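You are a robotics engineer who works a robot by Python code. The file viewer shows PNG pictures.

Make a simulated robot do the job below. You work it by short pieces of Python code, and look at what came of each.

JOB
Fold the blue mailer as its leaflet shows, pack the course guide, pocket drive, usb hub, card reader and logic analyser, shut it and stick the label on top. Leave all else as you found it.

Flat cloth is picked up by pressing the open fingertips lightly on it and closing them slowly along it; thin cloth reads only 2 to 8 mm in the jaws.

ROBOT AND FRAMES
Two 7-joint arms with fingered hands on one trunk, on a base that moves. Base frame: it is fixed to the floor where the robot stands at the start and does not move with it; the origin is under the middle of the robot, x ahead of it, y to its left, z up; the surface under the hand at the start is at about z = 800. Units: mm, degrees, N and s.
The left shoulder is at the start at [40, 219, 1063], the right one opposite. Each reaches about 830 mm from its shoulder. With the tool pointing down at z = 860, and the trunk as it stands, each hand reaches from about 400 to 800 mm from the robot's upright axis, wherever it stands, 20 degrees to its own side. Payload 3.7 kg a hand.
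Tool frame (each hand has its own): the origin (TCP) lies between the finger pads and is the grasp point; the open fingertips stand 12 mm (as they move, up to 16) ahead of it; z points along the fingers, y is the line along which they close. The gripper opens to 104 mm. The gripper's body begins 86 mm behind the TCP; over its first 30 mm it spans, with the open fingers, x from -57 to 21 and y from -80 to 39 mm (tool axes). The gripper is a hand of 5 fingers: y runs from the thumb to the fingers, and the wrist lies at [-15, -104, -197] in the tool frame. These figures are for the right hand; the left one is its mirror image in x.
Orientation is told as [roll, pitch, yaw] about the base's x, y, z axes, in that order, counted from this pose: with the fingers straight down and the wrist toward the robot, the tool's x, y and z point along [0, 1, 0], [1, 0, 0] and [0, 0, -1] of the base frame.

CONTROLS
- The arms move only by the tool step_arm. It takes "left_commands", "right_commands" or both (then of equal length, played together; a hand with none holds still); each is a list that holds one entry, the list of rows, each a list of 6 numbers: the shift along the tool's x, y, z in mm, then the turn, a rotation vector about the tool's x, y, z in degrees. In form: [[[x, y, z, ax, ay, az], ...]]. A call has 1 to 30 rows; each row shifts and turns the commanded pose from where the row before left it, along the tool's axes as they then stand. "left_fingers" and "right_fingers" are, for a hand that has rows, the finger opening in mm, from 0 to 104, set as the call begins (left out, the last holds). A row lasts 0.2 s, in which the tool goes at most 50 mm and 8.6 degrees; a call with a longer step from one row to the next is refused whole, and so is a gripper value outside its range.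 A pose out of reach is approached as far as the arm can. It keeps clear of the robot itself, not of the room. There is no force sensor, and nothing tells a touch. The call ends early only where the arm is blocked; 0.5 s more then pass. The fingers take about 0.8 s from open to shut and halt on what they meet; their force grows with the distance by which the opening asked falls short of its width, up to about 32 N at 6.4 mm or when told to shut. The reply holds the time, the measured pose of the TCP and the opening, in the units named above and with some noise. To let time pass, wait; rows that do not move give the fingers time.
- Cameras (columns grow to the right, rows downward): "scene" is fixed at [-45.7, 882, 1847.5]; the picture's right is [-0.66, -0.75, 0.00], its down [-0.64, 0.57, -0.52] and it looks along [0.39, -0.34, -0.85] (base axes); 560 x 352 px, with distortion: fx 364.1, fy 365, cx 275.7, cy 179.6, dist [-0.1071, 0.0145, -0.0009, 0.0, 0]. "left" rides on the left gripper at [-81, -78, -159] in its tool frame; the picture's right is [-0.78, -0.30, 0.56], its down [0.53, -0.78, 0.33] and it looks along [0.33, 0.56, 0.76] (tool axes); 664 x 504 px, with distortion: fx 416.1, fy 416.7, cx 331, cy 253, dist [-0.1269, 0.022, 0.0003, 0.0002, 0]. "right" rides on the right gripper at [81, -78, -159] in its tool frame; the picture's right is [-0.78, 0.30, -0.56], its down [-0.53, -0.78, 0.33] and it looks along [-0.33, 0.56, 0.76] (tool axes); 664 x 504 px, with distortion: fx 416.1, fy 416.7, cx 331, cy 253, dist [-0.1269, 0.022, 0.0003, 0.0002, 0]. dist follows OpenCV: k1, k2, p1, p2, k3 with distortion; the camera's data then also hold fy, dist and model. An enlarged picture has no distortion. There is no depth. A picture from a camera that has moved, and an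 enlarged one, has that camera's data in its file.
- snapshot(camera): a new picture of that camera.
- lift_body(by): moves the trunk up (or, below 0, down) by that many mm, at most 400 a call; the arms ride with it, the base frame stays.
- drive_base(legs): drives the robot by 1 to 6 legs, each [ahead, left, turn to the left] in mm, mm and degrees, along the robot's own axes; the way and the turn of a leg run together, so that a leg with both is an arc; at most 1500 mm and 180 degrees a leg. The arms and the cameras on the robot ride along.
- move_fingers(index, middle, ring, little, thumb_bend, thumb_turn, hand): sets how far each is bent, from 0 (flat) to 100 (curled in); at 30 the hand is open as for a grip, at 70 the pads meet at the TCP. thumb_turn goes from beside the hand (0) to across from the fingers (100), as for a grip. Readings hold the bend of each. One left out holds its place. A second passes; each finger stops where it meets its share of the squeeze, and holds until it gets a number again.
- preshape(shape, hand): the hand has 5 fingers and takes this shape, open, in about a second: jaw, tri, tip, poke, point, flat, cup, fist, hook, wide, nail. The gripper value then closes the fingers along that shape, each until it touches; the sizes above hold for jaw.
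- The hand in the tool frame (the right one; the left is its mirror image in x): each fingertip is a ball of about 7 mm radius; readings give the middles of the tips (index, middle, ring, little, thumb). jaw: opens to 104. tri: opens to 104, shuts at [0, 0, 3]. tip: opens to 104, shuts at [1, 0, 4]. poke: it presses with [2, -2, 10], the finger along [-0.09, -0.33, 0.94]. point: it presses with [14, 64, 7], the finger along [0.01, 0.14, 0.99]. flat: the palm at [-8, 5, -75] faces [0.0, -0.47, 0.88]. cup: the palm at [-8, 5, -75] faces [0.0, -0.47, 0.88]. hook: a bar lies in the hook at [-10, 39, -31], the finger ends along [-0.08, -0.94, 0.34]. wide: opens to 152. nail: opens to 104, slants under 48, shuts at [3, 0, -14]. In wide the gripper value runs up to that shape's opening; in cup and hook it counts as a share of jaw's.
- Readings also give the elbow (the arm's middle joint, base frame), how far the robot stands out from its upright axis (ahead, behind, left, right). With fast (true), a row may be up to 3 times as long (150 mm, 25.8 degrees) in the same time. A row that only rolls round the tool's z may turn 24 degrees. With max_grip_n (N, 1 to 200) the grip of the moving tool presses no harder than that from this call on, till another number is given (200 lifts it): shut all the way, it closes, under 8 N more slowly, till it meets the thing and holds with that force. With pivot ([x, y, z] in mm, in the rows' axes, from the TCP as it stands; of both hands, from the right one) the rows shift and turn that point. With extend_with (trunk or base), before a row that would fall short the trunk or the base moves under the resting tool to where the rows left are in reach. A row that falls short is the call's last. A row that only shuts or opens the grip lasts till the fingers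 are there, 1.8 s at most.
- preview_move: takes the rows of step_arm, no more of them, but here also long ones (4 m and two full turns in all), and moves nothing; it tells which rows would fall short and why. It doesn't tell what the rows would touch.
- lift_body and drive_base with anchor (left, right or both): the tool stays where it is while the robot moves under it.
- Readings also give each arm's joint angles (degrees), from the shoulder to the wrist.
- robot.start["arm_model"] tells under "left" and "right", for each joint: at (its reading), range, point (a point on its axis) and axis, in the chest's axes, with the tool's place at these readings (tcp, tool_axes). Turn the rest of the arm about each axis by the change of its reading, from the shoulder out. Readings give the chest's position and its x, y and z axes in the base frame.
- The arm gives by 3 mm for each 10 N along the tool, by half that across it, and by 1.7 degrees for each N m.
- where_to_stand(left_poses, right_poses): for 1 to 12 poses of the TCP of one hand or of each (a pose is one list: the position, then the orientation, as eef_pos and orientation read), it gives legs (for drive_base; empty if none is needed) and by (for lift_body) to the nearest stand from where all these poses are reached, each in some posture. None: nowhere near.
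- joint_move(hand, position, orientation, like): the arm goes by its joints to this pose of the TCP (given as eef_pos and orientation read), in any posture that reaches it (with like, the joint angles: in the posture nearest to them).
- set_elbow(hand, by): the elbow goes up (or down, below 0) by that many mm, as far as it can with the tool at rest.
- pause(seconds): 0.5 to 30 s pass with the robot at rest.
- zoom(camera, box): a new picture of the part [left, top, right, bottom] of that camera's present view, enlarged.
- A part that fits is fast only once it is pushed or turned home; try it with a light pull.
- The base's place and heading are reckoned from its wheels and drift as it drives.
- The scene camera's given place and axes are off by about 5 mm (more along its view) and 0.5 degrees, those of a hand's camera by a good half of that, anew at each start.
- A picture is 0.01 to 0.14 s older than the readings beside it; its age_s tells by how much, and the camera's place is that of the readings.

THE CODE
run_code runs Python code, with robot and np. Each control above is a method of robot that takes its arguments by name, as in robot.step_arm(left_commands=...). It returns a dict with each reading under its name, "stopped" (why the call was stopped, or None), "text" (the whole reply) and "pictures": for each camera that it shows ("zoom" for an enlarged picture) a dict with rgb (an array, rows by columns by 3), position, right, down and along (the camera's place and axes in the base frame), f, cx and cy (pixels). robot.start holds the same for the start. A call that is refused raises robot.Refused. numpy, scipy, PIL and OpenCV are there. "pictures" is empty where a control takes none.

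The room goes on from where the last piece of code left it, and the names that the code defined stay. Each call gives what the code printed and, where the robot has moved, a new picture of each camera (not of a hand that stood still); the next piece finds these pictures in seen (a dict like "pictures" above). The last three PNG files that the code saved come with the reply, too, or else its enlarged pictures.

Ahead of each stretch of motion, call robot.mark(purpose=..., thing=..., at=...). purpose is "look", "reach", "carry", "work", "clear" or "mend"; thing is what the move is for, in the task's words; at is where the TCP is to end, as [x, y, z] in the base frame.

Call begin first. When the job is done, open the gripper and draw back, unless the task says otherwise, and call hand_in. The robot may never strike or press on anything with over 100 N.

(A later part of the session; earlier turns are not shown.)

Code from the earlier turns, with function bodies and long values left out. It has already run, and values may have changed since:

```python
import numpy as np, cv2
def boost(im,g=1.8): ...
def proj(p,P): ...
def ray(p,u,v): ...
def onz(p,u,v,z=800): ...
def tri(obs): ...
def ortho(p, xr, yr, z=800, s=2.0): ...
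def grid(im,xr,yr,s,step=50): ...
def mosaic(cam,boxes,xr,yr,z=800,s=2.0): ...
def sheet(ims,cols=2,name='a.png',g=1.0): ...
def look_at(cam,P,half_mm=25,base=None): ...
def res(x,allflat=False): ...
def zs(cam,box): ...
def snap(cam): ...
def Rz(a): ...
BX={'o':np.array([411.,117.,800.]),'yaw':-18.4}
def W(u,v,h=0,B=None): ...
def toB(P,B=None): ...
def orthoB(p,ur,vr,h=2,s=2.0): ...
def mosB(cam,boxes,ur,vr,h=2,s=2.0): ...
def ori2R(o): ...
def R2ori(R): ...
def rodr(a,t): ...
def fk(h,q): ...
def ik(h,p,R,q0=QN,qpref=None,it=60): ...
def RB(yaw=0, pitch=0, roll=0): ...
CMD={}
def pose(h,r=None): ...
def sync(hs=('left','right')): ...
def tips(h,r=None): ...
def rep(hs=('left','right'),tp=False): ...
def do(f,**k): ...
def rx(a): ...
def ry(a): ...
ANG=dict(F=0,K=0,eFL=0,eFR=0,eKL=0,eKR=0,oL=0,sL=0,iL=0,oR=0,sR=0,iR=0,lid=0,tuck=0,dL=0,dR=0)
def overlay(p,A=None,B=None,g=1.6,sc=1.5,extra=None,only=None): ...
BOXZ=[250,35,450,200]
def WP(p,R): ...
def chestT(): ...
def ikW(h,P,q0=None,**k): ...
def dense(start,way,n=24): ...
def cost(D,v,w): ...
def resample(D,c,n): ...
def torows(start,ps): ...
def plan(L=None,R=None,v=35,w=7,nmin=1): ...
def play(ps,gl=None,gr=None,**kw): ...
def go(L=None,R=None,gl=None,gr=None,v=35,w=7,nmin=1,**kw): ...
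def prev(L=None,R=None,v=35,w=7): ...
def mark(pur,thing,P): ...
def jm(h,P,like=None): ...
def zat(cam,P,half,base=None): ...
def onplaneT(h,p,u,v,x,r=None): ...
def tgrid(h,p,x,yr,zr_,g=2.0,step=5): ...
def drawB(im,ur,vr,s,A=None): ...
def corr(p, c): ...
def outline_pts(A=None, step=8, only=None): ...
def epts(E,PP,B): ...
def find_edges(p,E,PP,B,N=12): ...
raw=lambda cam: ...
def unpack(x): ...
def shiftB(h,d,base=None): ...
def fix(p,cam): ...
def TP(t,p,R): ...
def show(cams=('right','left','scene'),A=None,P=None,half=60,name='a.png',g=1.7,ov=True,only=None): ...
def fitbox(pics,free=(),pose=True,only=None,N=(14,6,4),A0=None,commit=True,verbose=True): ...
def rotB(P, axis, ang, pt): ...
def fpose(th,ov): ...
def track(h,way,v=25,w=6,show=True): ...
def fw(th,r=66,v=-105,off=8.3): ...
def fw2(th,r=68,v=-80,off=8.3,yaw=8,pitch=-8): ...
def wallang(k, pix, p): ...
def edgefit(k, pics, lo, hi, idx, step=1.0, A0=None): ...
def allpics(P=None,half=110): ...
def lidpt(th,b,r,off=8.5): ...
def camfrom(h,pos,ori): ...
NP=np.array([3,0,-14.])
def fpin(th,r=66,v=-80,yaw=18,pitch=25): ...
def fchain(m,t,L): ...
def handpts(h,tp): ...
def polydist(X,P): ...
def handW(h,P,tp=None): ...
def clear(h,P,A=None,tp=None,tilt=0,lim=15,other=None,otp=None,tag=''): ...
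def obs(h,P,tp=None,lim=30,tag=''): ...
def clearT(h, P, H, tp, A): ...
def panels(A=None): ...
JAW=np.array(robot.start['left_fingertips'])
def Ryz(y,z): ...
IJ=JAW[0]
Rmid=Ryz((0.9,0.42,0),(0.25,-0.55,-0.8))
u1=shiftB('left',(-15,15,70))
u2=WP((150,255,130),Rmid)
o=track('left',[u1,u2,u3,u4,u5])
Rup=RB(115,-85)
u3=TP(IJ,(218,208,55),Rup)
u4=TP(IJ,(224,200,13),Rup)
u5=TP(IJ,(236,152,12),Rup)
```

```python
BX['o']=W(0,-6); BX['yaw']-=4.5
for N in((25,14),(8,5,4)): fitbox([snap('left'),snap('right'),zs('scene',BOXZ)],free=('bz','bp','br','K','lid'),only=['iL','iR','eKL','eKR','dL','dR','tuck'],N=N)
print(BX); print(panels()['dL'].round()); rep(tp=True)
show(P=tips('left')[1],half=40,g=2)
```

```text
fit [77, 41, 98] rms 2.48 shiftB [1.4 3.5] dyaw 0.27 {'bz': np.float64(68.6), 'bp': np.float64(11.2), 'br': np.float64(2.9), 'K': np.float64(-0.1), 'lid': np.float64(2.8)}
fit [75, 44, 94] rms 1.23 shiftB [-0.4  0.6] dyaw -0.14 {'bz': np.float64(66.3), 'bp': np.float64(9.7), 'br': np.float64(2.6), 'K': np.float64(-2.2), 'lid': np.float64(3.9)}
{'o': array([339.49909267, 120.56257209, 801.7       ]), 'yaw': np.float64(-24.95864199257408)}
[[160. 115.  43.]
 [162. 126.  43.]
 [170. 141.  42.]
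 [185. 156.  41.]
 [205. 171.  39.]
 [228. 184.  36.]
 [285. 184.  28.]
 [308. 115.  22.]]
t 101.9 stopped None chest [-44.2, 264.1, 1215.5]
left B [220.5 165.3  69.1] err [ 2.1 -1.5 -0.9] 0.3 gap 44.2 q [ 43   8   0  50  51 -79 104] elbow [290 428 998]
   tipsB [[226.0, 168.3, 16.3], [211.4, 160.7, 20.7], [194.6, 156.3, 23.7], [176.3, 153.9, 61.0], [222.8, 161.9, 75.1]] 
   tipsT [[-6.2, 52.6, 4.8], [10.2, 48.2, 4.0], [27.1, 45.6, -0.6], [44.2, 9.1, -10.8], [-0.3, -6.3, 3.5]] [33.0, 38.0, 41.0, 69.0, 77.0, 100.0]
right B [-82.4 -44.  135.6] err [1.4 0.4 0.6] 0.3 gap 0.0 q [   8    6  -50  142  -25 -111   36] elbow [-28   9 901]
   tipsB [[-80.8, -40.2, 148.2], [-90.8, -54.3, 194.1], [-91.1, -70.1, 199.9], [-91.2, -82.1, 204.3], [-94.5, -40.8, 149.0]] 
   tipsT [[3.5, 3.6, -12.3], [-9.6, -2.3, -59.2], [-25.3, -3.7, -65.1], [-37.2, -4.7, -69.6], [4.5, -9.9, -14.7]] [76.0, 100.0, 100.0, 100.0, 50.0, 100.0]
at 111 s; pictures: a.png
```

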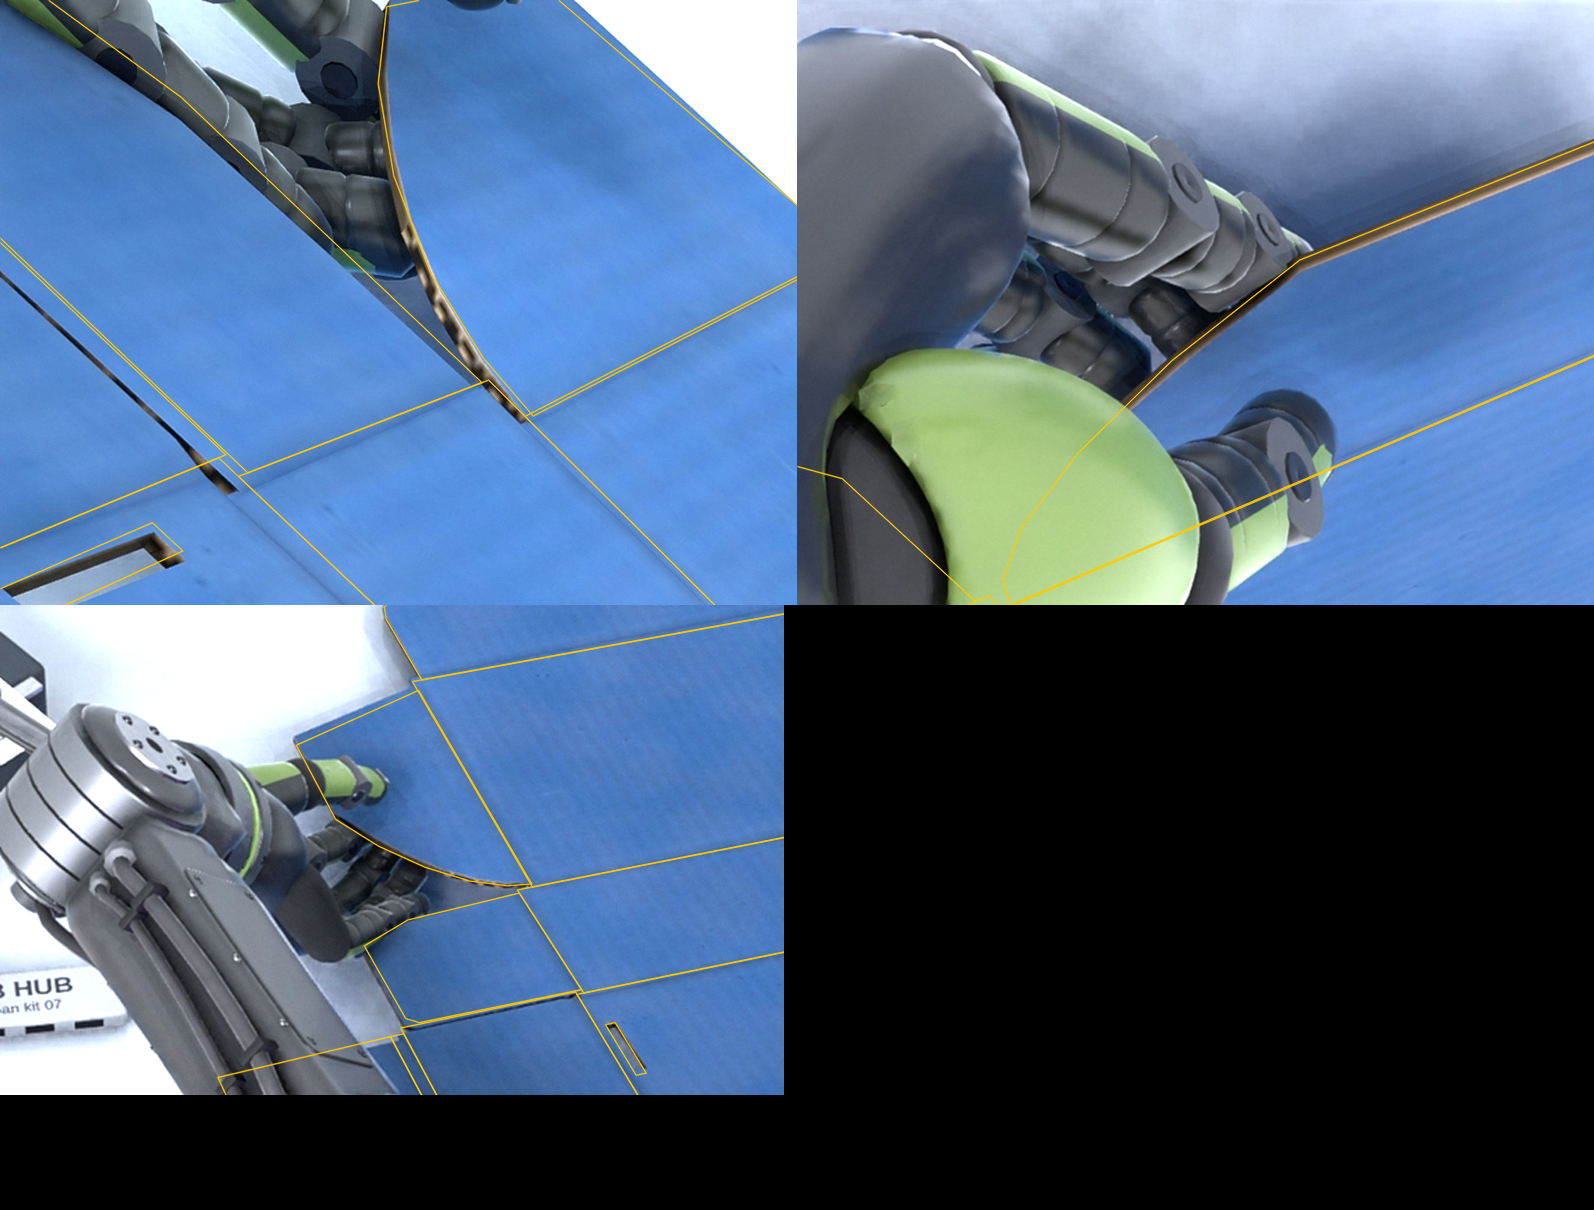

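```python
do(robot.pause,seconds=0.5); rep(('left',),True)
fitbox([snap('left'),snap('right'),zs('scene',BOXZ)],free=('bz','bp','br','K','lid'),only=['iL','iR','eKL','eKR','dL','dR','tuck'],N=(8,5,4))
print(panels()['dL'].round()); rep(('left',),True)
show(P=tips('left')[1],half=40,g=2)
```

```text
t 113.7 stopped None chest [-44.2, 264.1, 1215.5]
left B [220.5 165.3  69.1] err [ 2.1 -1.5 -0.9] 0.3 gap 40.6 q [ 43   8   0  50  51 -79 104] elbow [290 428 998]
   tipsB [[226.6, 166.9, 23.5], [210.7, 160.1, 27.4], [194.7, 155.6, 25.4], [176.3, 159.6, 25.6], [219.7, 169.2, 57.3]] 
   tipsT [[-6.1, 45.3, 5.8], [11.2, 41.5, 3.6], [27.3, 43.9, -0.1], [41.4, 44.8, -12.5], [-1.2, 12.1, -2.7]] [38.0, 43.0, 42.0, 42.0, 79.0, 100.0]
fit [75, 43, 92] rms 1.23 shiftB [ 0.1 -0.1] dyaw 0.01 {'bz': np.float64(65.9), 'bp': np.float64(9.6), 'br': np.float64(2.6), 'K': np.float64(-2.3), 'lid': np.float64(4.0)}
[[160. 115.  42.]
 [162. 126.  43.]
 [170. 141.  42.]
 [185. 156.  41.]
 [205. 171.  39.]
 [228. 184.  36.]
 [285. 184.  28.]
 [308. 115.  21.]]
t 113.7 stopped None chest [-44.2, 264.1, 1215.5]
left B [220.5 165.4  69.1] err [ 2.1 -1.5 -0.9] 0.3 gap 40.6 q [ 43   8   0  50  51 -79 104] elbow [290 428 998]
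   tipsB [[226.6, 167.0, 23.5], [210.6, 160.2, 27.4], [194.7, 155.7, 25.4], [176.3, 159.7, 25.6], [219.7, 169.3, 57.3]] 
   tipsT [[-6.1, 45.3, 5.8], [11.2, 41.5, 3.6], [27.3, 43.9, -0.1], [41.4, 44.8, -12.5], [-1.2, 12.1, -2.7]] [38.0, 43.0, 42.0, 42.0, 79.0, 100.0]
at 118 s; pictures: scene, a.png
```

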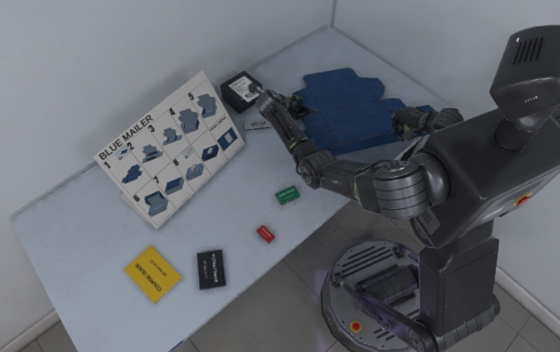

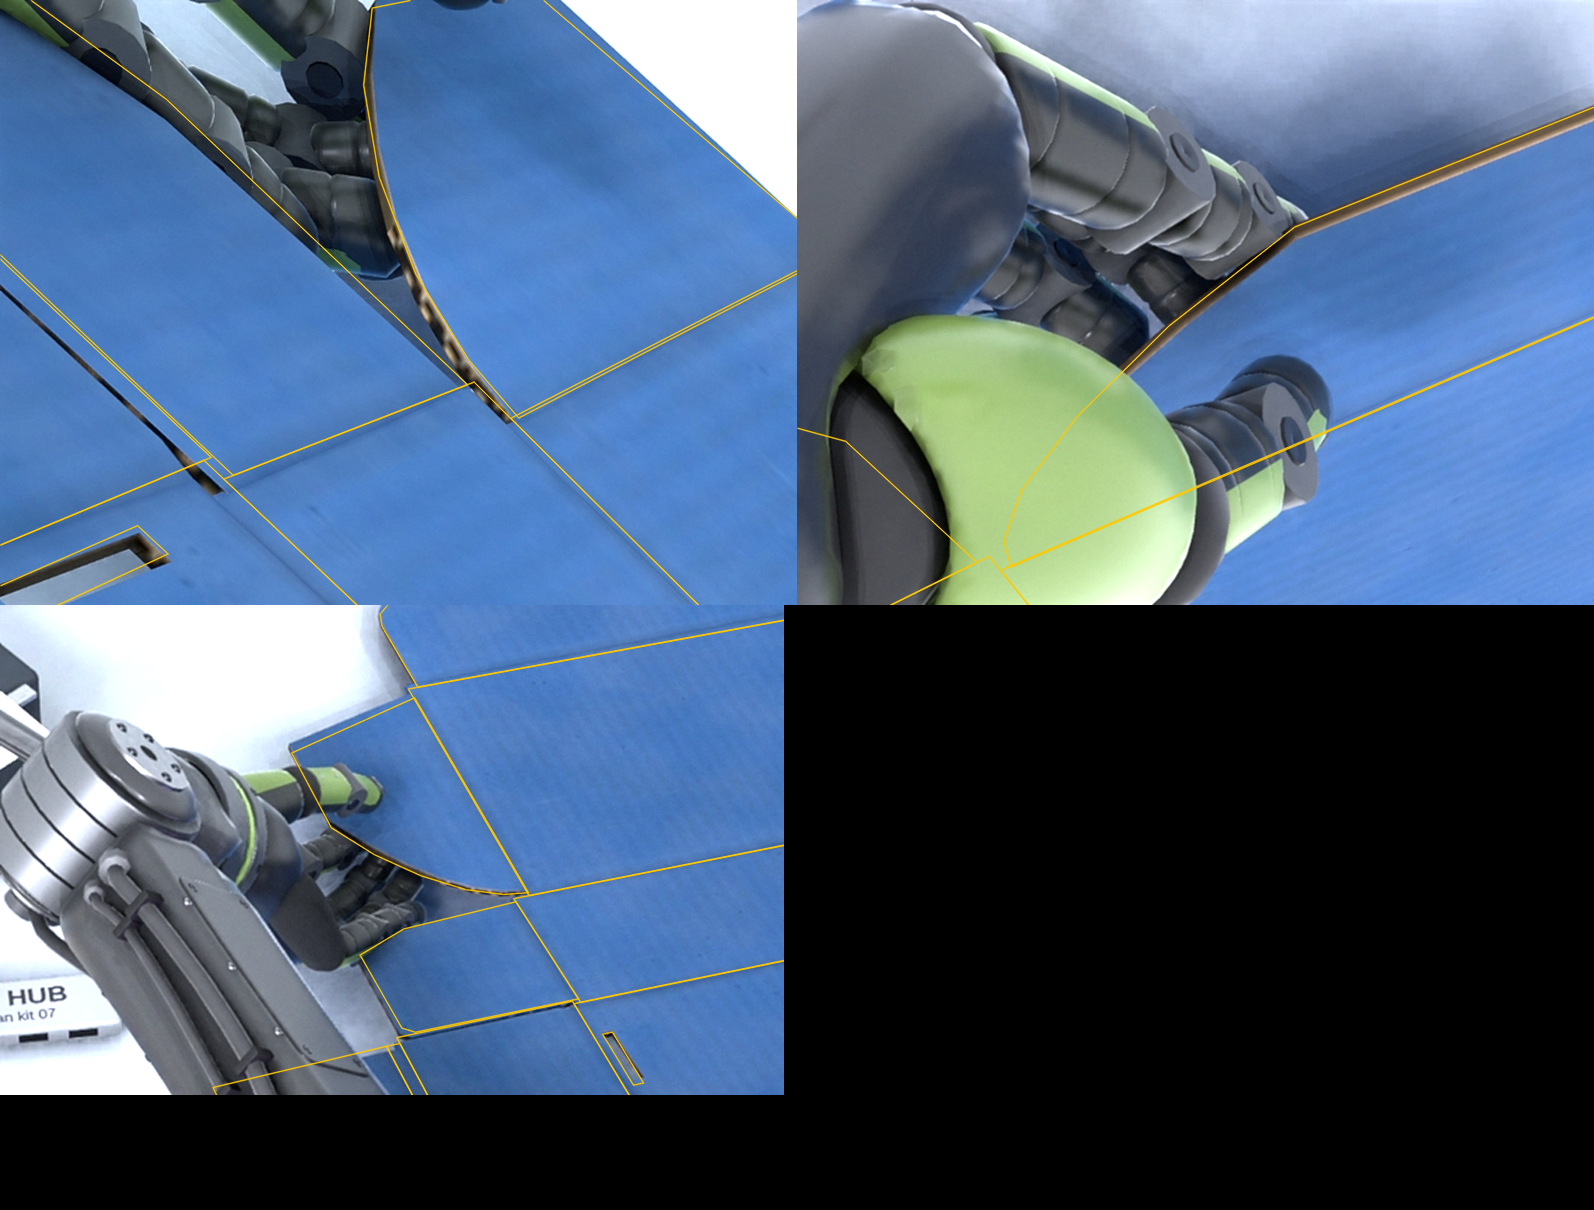

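```python
do(robot.move_fingers,hand='left',index=65,middle=65,little=35); rep(('left',),True)
np0=toB(CMD['right'][0]+CMD['right'][1]@NP); print(np0)
PR=TP(NP,(-118,np0[1],47),RB(12,28))
mark('carry','blue mailer',PR)
go(R=[TP(NP,(-100,np0[1],105),RB(9,17)),PR],v=18,w=5); rep(tp=True)
ANG.update(bz=15,bp=-9,br=2,K=-3,lid=-1)
for N in((25,14),(8,5,4)): fitbox([snap('left'),snap('right'),zs('scene',BOXZ)],free=('bz','bp','br','K','lid'),only=['iL','iR','eKL','eKR','dL','dR','tuck'],N=N)
ANG['F']=edgefit('F',[snap('right')],10,100,{'F':[1,7]},0.5); print(panels()['base'].round(),BX); show()
```

```text
t 121.0 stopped None chest [-44.1, 264.0, 1215.5]
left B [220.6 165.5  69. ] err [ 2.2 -1.3 -1. ] 0.2 gap 19.2 q [ 43   8   0  50  51 -79 104] elbow [290 428 998]
   tipsB [[227.8, 166.2, 23.4], [210.2, 157.1, 31.4], [194.7, 154.9, 25.3], [173.0, 161.8, 19.4], [219.8, 169.4, 57.2]] 
   tipsT [[-6.6, 45.2, 7.1], [13.2, 37.2, 5.7], [27.8, 43.8, 0.6], [43.4, 51.1, -15.4], [-1.2, 12.1, -2.7]] [37.0, 46.0, 42.0, 36.0, 79.0, 100.0]
[-85.97744285 -41.42620229 148.8626764 ]
t 122.7 stopped None chest [-46.5, 263.4, 1214.5]
left B [218.2 165.6  68.9] err [-0.1 -1.3 -1.1] 0.2 gap 19.9 q [ 43   8   0  50  51 -79 104] elbow [ 288  431 1001]
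   tipsB [[223.7, 167.1, 23.8], [208.9, 155.0, 35.0], [192.8, 156.1, 25.2], [171.5, 161.6, 20.7], [217.5, 169.5, 57.1]] 
   tipsT [[-5.5, 44.8, 5.4], [13.4, 33.3, 7.7], [26.9, 43.9, -0.2], [42.8, 49.7, -14.9], [-1.2, 12.1, -2.7]] [37.0, 49.0, 42.0, 38.0, 79.0, 100.0]
right B [-109.7  -43.8   36.9] err [ 1.3 -0.8  2.3] 0.6 gap 0.0 q [-10  27 -64 129 -56 -70  67] elbow [-155  -64  927]
   tipsB [[-113.7, -40.0, 51.4], [-137.2, -59.6, 87.8], [-137.8, -75.8, 92.4], [-138.2, -88.0, 95.9], [-127.3, -43.2, 44.8]] 
   tipsT [[4.5, 4.2, -14.2], [-9.6, -2.3, -59.2], [-25.3, -3.7, -65.1], [-37.2, -4.7, -69.6], [4.3, -11.3, -15.1]] [76.0, 100.0, 100.0, 100.0, 50.0, 100.0]
fit [94, 51, 119] rms 2.45 shiftB [-0.2 -1.9] dyaw 1.32 {'bz': np.float64(12.9), 'bp': np.float64(-7.1), 'br': np.float64(0.8), 'K': np.float64(0.2), 'lid': np.float64(2.2)}
fit [97, 47, 114] rms 1.46 shiftB [-0.3  0.5] dyaw 0.04 {'bz': np.float64(13.3), 'bp': np.float64(-7.1), 'br': np.float64(0.8), 'K': np.float64(0.2), 'lid': np.float64(2.2)}
F per camera [(55.0, 0.01)]
[[ -81. -126.    3.]
 [  81. -126.   23.]
 [  81.  126.   27.]
 [ -81.  126.    6.]] {'o': array([338.4965242 , 119.41494123, 801.7       ]), 'yaw': np.float64(-23.58294162695848)}
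at 123 s; pictures: scene, right, left, a.png
```

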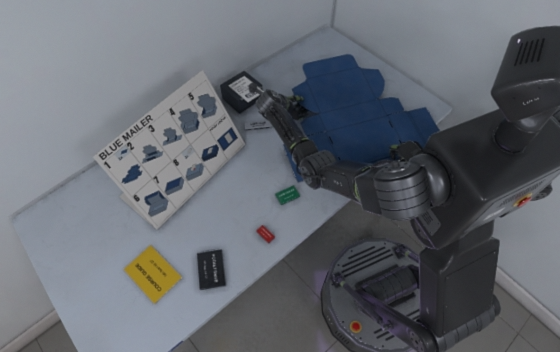

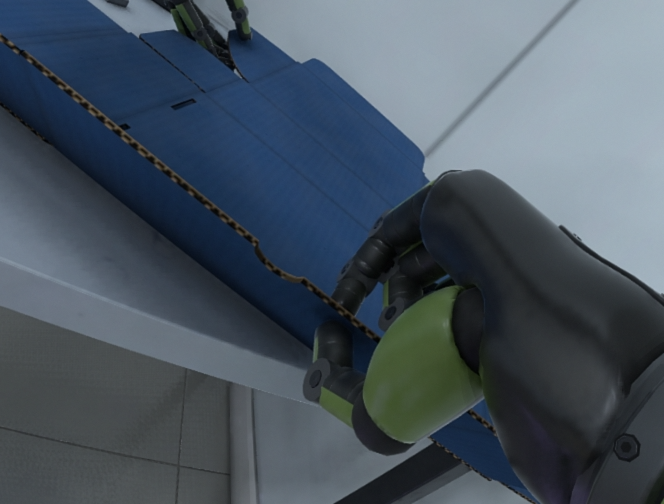

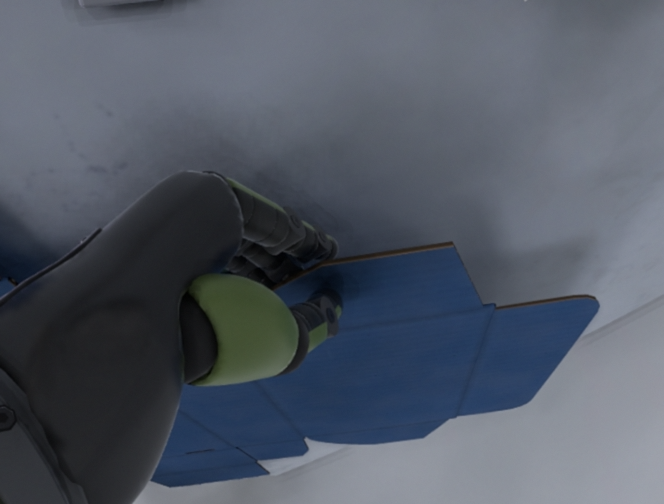

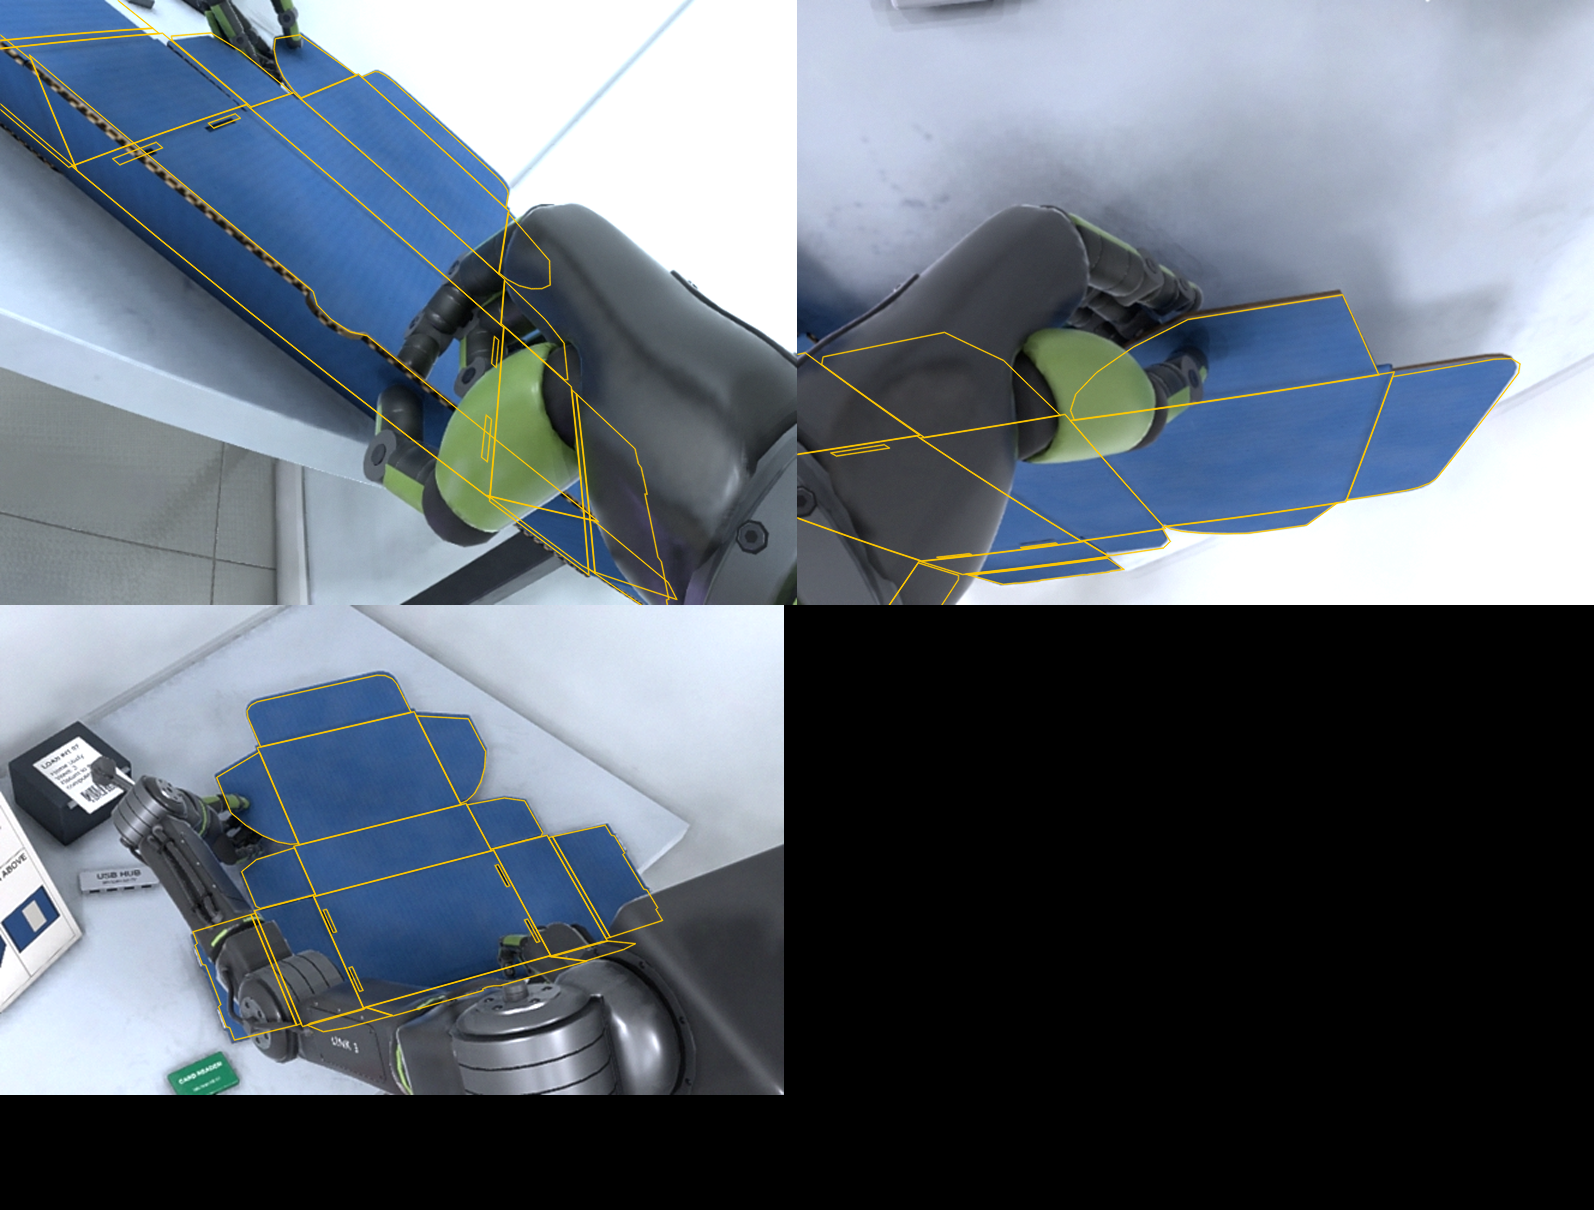

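```python
mark('carry','blue mailer',shiftB('right',(18,0,0)))
go(L=[shiftB('left',(18,0,0))],R=[shiftB('right',(18,0,0))],v=10); BX['o']=W(18,0)
H1=WP((-15,28,75),RB(80)); H2=WP((-15,28,30),RB(88)); H3=WP((-15,28,0.5),RB(88))
r1=TP(NP,(-122,-42,100),RB(25,20))
mark('reach','blue mailer base',H3)
track('right',[r1,H1,H3])
go(gr=42,max_grip_n=200); go(R=[r1,WP((-70,-10,105),RB(50,8)),H1],v=35,w=8)
do(robot.preshape,shape='wide',hand='right')
go(R=[H2],gr=122,v=15); rep(tp=True)
for N in((12,8,5,4),): fitbox([snap('left'),snap('right'),zs('scene',BOXZ)],free=('bz','bp','br','K','lid'),only=['iL','iR','eKL','eKR','dL','dR','tuck'],N=N)
show()
```

```text
right max err 0.0 end q [46, 25, -70, 92, 68, -56, -28] elbow [92.0, -140.0, 1016.0] min y elbow/wrist -164 43 min z elbow 928
t 130.3 stopped None chest [-42.1, 263.3, 1213.6]
left B [223.3 162.2  69.6] err [ 0.5 -0.8 -0.4] 0.2 gap 21.8 q [ 48   7   0  41  51 -77 101] elbow [ 308  418 1019]
   tipsB [[230.4, 163.6, 22.5], [214.3, 150.7, 39.7], [197.6, 153.2, 25.9], [175.3, 160.4, 19.7], [222.6, 166.1, 57.8]] 
   tipsT [[-6.9, 46.7, 6.2], [13.3, 29.2, 8.6], [26.9, 43.9, -0.2], [43.3, 51.5, -16.4], [-1.2, 12.1, -2.7]] [37.0, 50.0, 42.0, 36.0, 78.0, 100.0]
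right B [-13.9  28.1  31.3] err [1.1 0.1 1.3] 0.3 gap 122.2 q [ 44  25 -64  96  65 -63 -26] elbow [  88 -135 1013]
   tipsB [[-17.3, 93.4, 32.9], [-0.8, 94.6, 31.3], [16.4, 94.6, 35.3], [31.4, 92.0, 56.2], [-16.1, -33.7, 32.3]] 
   tipsT [[5.9, 65.1, -1.7], [-10.5, 67.0, -0.1], [-27.7, 67.6, -4.1], [-42.8, 65.6, -24.9], [-0.2, -61.8, -0.9]] [28.0, 26.0, 24.0, 18.0, 5.0, 98.0]
fit [96, 16, 95] rms 1.6 shiftB [ 0.3 -2.2] dyaw 1.12 {'bz': np.float64(16.6), 'bp': np.float64(-3.4), 'br': np.float64(3.3), 'K': np.float64(2.9), 'lid': np.float64(0.6)}
at 130 s; pictures: scene, right, left, a.png
```

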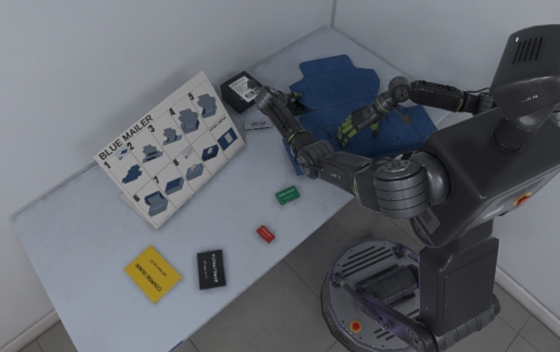

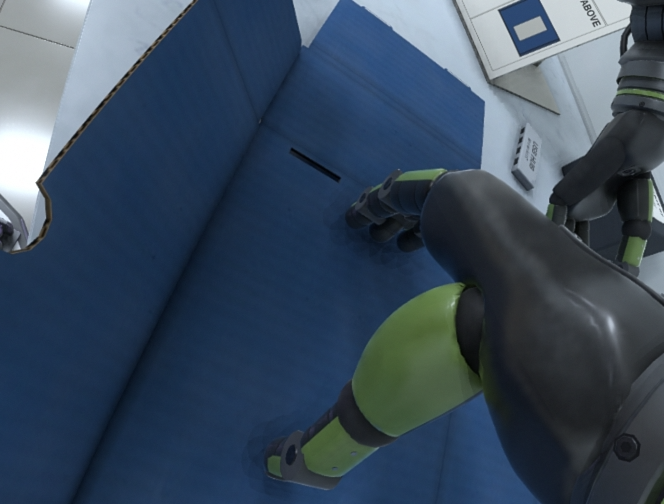

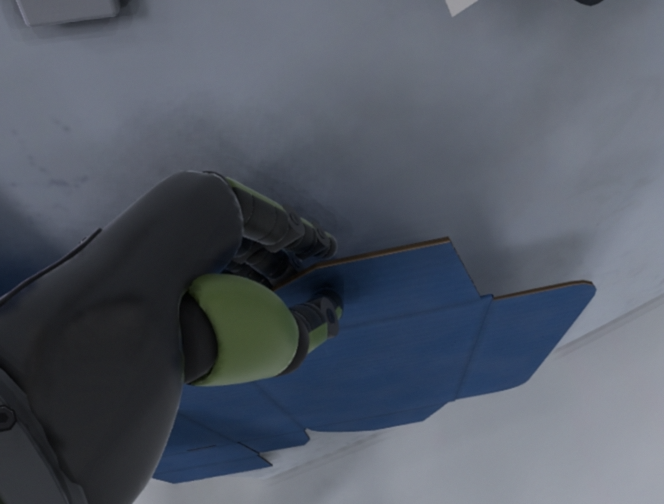

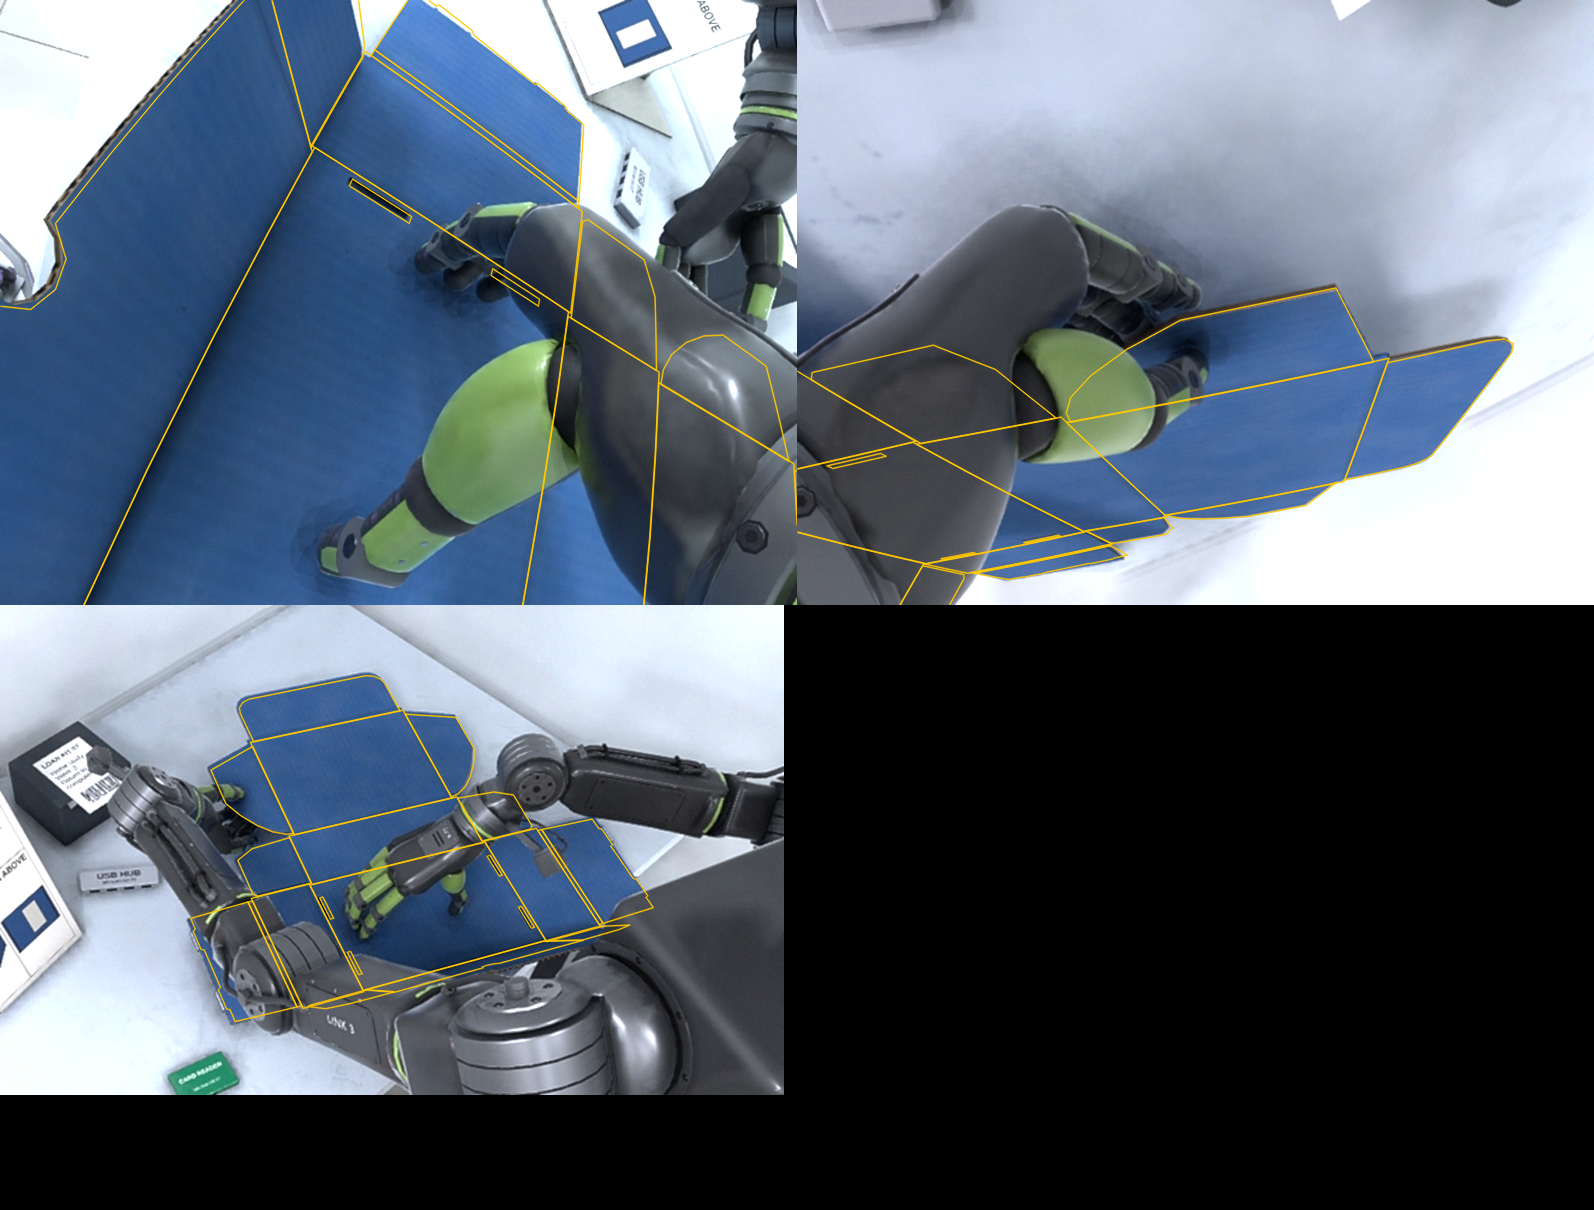

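```python
H3=WP((-18,28,0),RB(88)); mark('work','blue mailer base',H3)
go(R=[WP((-18,28,12),RB(88)),H3],v=9); rep()
ANG.update(bz=0,bp=0,br=0,K=16,lid=7,dL=8)
for N in((20,12),(8,5,4)): fitbox([snap('left'),snap('right'),zs('scene',BOXZ)],free=('K','lid','dL'),only=['iL','iR','eKL','eKR','dL','dR','tuck'],N=N)
rep(('left',),True); show()
```

```text
t 131.6 stopped None chest [-43.7, 263.4, 1215.1]
left B [226.4 159.   67.8] err [ 0.7 -1.8 -2.2] 0.4 gap 21.6 q [ 48   7   0  41  51 -77 101] elbow [ 308  418 1019]
right B [-15.2  28.4   4.7] err [2.8 0.4 4.7] 1.1 gap 123.9 q [ 42  25 -64  94  66 -59 -31] elbow [  76 -134 1000]
fit [106, 20, 99] rms 1.61 shiftB [0.9 3.1] dyaw -0.37 {'K': np.float64(14.2), 'lid': np.float64(3.9), 'dL': np.float64(8.2)}
fit [105, 22, 98] rms 1.48 shiftB [-0.2  0.4] dyaw -0.05 {'K': np.float64(14.0), 'lid': np.float64(4.2), 'dL': np.float64(8.4)}
t 131.6 stopped None chest [-43.7, 263.4, 1215.1]
left B [224.6 157.1  67.8] err [ 0.7 -1.8 -2.2] 0.4 gap 21.6 q [ 48   7   0  41  51 -77 101] elbow [ 308  418 1019]
   tipsB [[231.5, 158.7, 20.7], [214.7, 145.3, 34.8], [198.4, 148.9, 23.1], [176.4, 156.1, 18.0], [223.9, 161.0, 56.0]] 
   tipsT [[-6.9, 46.7, 6.2], [14.2, 32.3, 9.0], [27.0, 44.9, -0.5], [43.3, 51.5, -16.4], [-1.2, 12.1, -2.7]] [37.0, 48.0, 42.0, 36.0, 79.0, 100.0]
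at 132 s; pictures: scene, right, a.png
```

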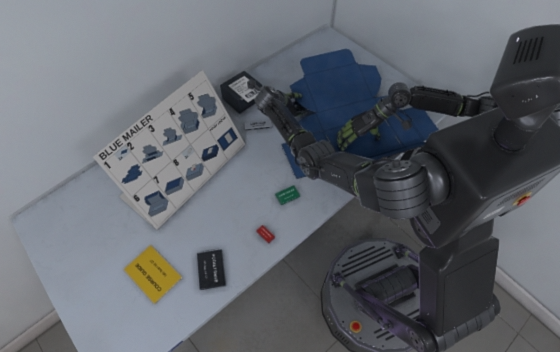

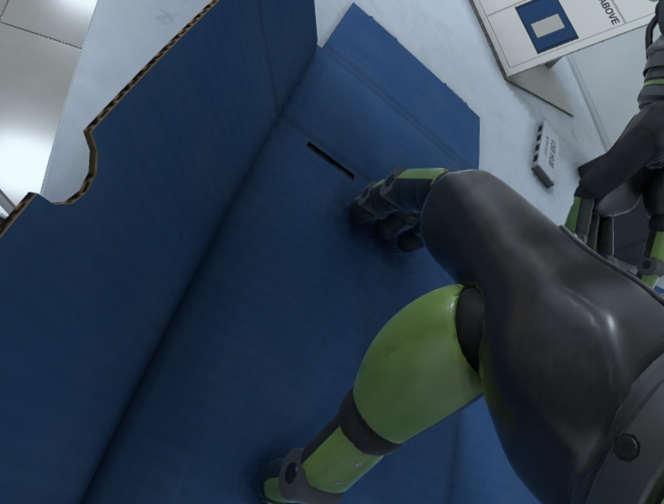

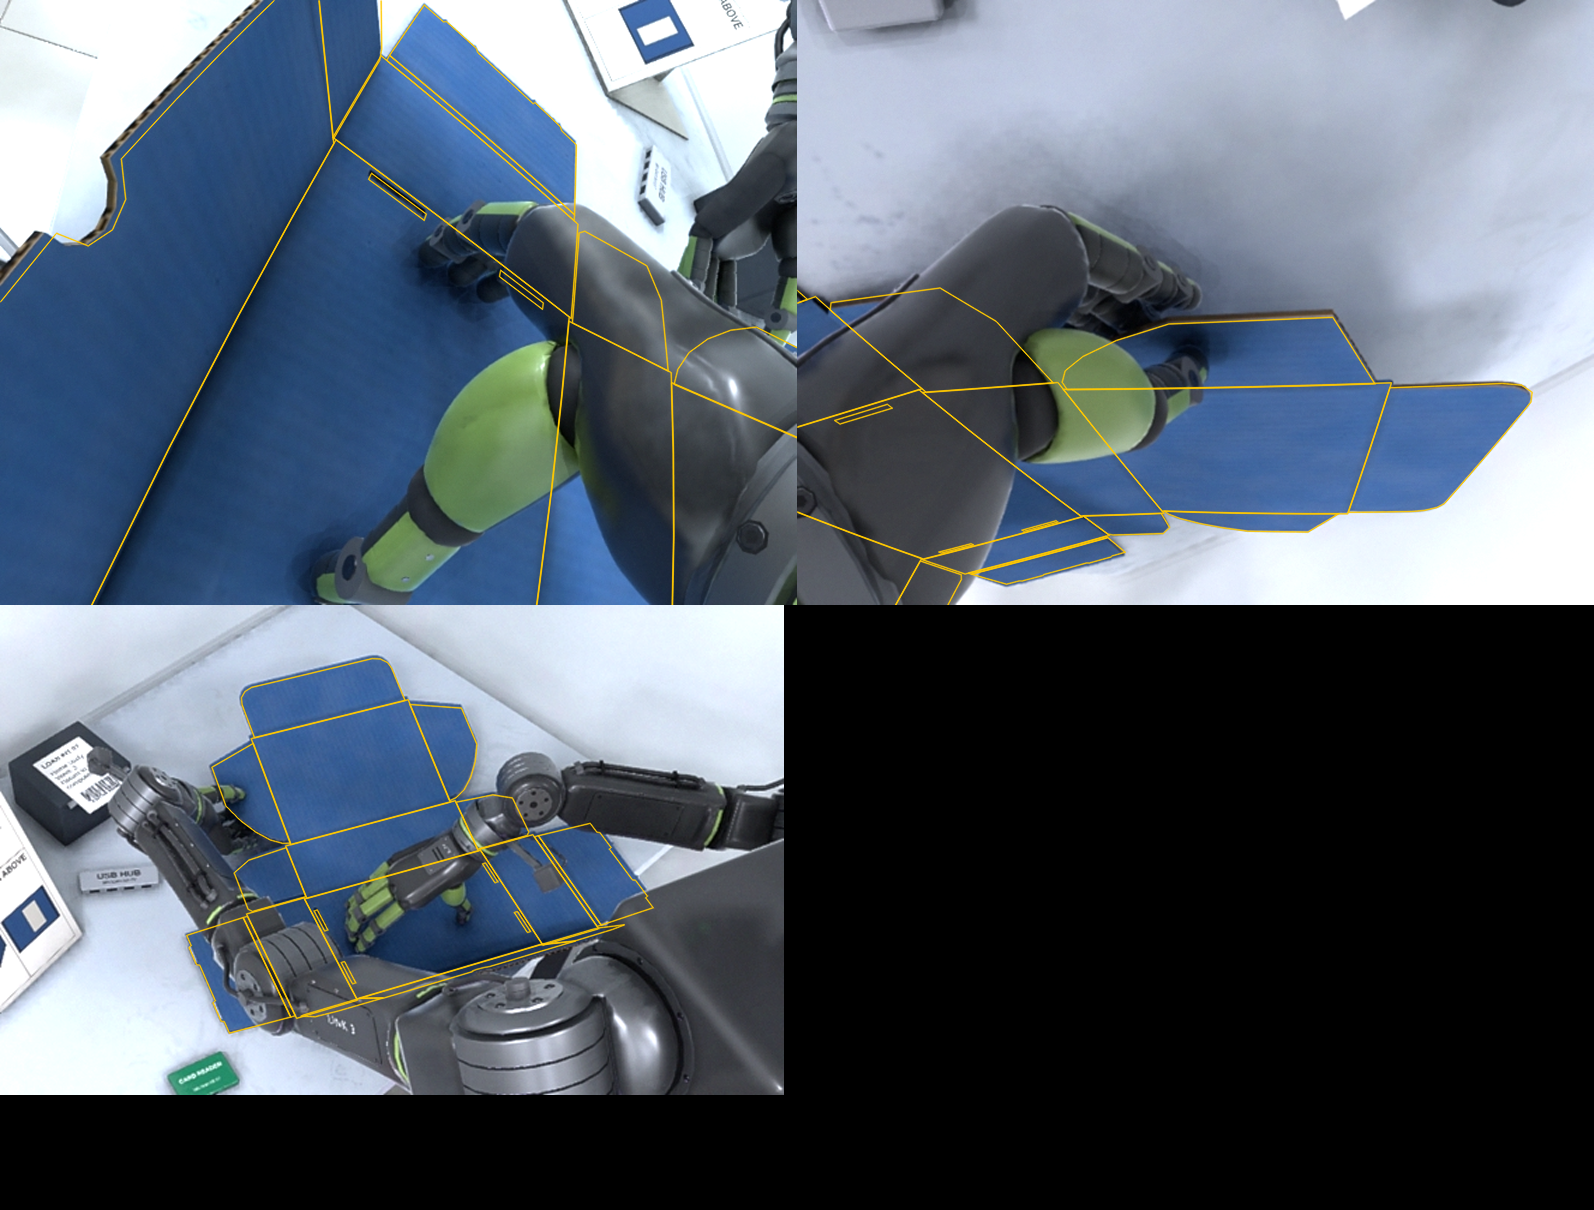

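```python
J62=np.array([[-6.0,38.8,4.0],[11.2,38.1,3.4],[27.1,39,-0.1],[41.4,36.6,-10.5],[0.1,-39.1,2.7]]); MJ=J62[1]
def lidpose(th,b,r,v,lag=5,zz=None):
    u,h=lidpt(th,b,r); lam=th+b; f=np.clip((lam-15)/85,0,1); l=np.radians(lam-lag)
    z=np.array([0.42,-0.9,-0.09])*(1-f)+np.array([0.10,-0.93,-0.36])*f if zz is None else zz
    return TP(MJ,(u,v,h),Ryz((np.sin(l),0.05,-np.cos(l)),z))
KF=[(15,5,136,132,14),(26,9,140,126,12),(40,14,142,126,9),(55,16,142,128,6),(68,17,142,130,5),(80,17,142,132,5)]
way=[lidpose(*k) for k in KF]
for k,P in zip(KF,way):
    A={'K':k[0],'lid':k[1],'dL':8}; clear('left',P,A,tp=J62,other=CMD['right'],lim=10); obs('left',P,J62)
clear('right',CMD['right'],{'K':80,'lid':17,'dL':8},lim=25); track('left',way); prev(L=way)
```

```text
left [220, 134, 73] lid:ringtip 6; dL:littletip -8
    q [48, 16, -29, 46, 74, -65, 103] e 0 elb [315, 457, 1024] 
 left [203, 122, 103] lid:ringtip 3; dL:index -10
    q [42, 20, -29, 66, 65, -61, 103] e 0 elb [295, 484, 1002] 
 left [168, 116, 132] lid:middletip 5; dL:index -10
    q [32, 24, -25, 85, 58, -56, 91] e 0 elb [261, 516, 976] 
 left [126, 118, 147] lid:indextip 7; dL:index -10
    q [23, 27, -21, 96, 60, -47, 70] e 0 elb [226, 549, 960] 
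 left [89, 122, 153] lid:indextip 6; dL:index -10
    q [16, 29, -17, 101, 69, -43, 47] e 0 elb [197, 569, 951] 
 left [58, 127, 152] lid:indextip 7; dL:index -4
    q [10, 28, -11, 103, 80, -45, 26] e 0 elb [170, 574, 941] 
 right [-19, 24, 0] base:middletip -8; oL:middletip 24; table:middletip -6
left max err 0.0 end q [14, 39, -23, 103, 87, -32, 28] elbow [195.0, 616.0, 976.0] min y elbow/wrist 421 329 min z elbow 969
PREVIEW 15 every row is in reach
left fingertips at the last pose, as now bent (base frame): [[501.0, 185.0, 959.0], [489.0, 193.0, 938.0], [506.0, 202.0, 930.0], [518.0, 220.0, 921.0], [471.0, 206.0, 955.0]]
at 132 s; pictures: scene
```

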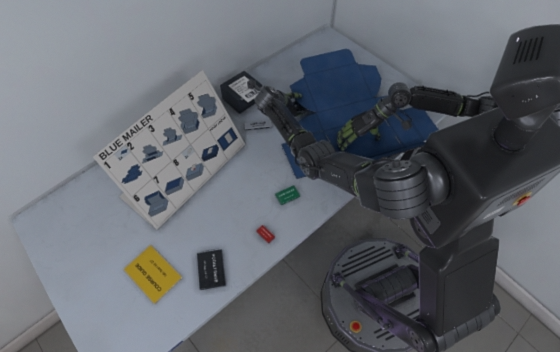

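```python
KF=[(16,6,134,138,14),(28,10,134,137,12),(42,16,134,137,9),(56,19,134,137,6),(69,20,134,137,5),(81,20,134,137,5)]
way=[lidpose(*k) for k in KF]
mark('work','blue mailer back wall',way[-1])
go(L=way[:3],gl=62,v=12,w=4,max_grip_n=200); rep(tp=True)
ANG.update(K=40,lid=14,dL=14)
for N in((25,14),(8,5,4)): fitbox([snap('left'),snap('right'),zs('scene',BOXZ)],free=('K','lid','dL'),only=['iL','iR','eKL','eKR','dL','dR','tuck'],N=N)
show()
```

```text
t 134.9 stopped None chest [-44.6, 262.8, 1215.0]
left B [156.2 125.1 129.4] err [ 0.5 -1.7  0.7] 0.4 gap 60.7 q [ 26  16 -12  87  52 -62  79] elbow [232 493 952]
   tipsB [[189.3, 134.9, 108.9], [176.9, 135.5, 97.0], [165.2, 137.8, 84.9], [152.9, 151.2, 75.1], [129.6, 107.5, 152.5]] 
   tipsT [[-6.1, 39.4, 4.5], [11.0, 38.1, 3.5], [27.8, 38.0, 1.1], [43.4, 40.1, -12.3], [-0.1, -39.2, 3.9]] [46.0, 46.0, 47.0, 46.0, 47.0, 99.0]
right B [-17.9  25.6   6. ] err [1.  1.2 6. ] 1.0 gap 123.8 q [ 42  25 -64  94  67 -59 -32] elbow [  76 -134 1000]
   tipsB [[-22.5, 92.9, 10.1], [-5.4, 92.8, 8.5], [11.4, 92.4, 11.3], [26.4, 89.7, 32.1], [-22.2, -42.6, 9.4]] 
   tipsT [[6.2, 67.3, -2.9], [-10.9, 67.5, -1.3], [-27.7, 67.6, -4.1], [-42.8, 65.6, -24.9], [2.7, -68.2, -4.6]] [26.0, 25.0, 24.0, 18.0, 0.0, 100.0]
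fit [59, 18, 86] rms 1.97 shiftB [-7.6 -1.8] dyaw -2.69 {'K': np.float64(38.1), 'lid': np.float64(9.3), 'dL': np.float64(20.7)}
fit [63, 18, 92] rms 1.75 shiftB [ 0.2 -0.5] dyaw 0.04 {'K': np.float64(38.7), 'lid': np.float64(8.3), 'dL': np.float64(20.3)}
at 135 s; pictures: scene, left, a.png
```

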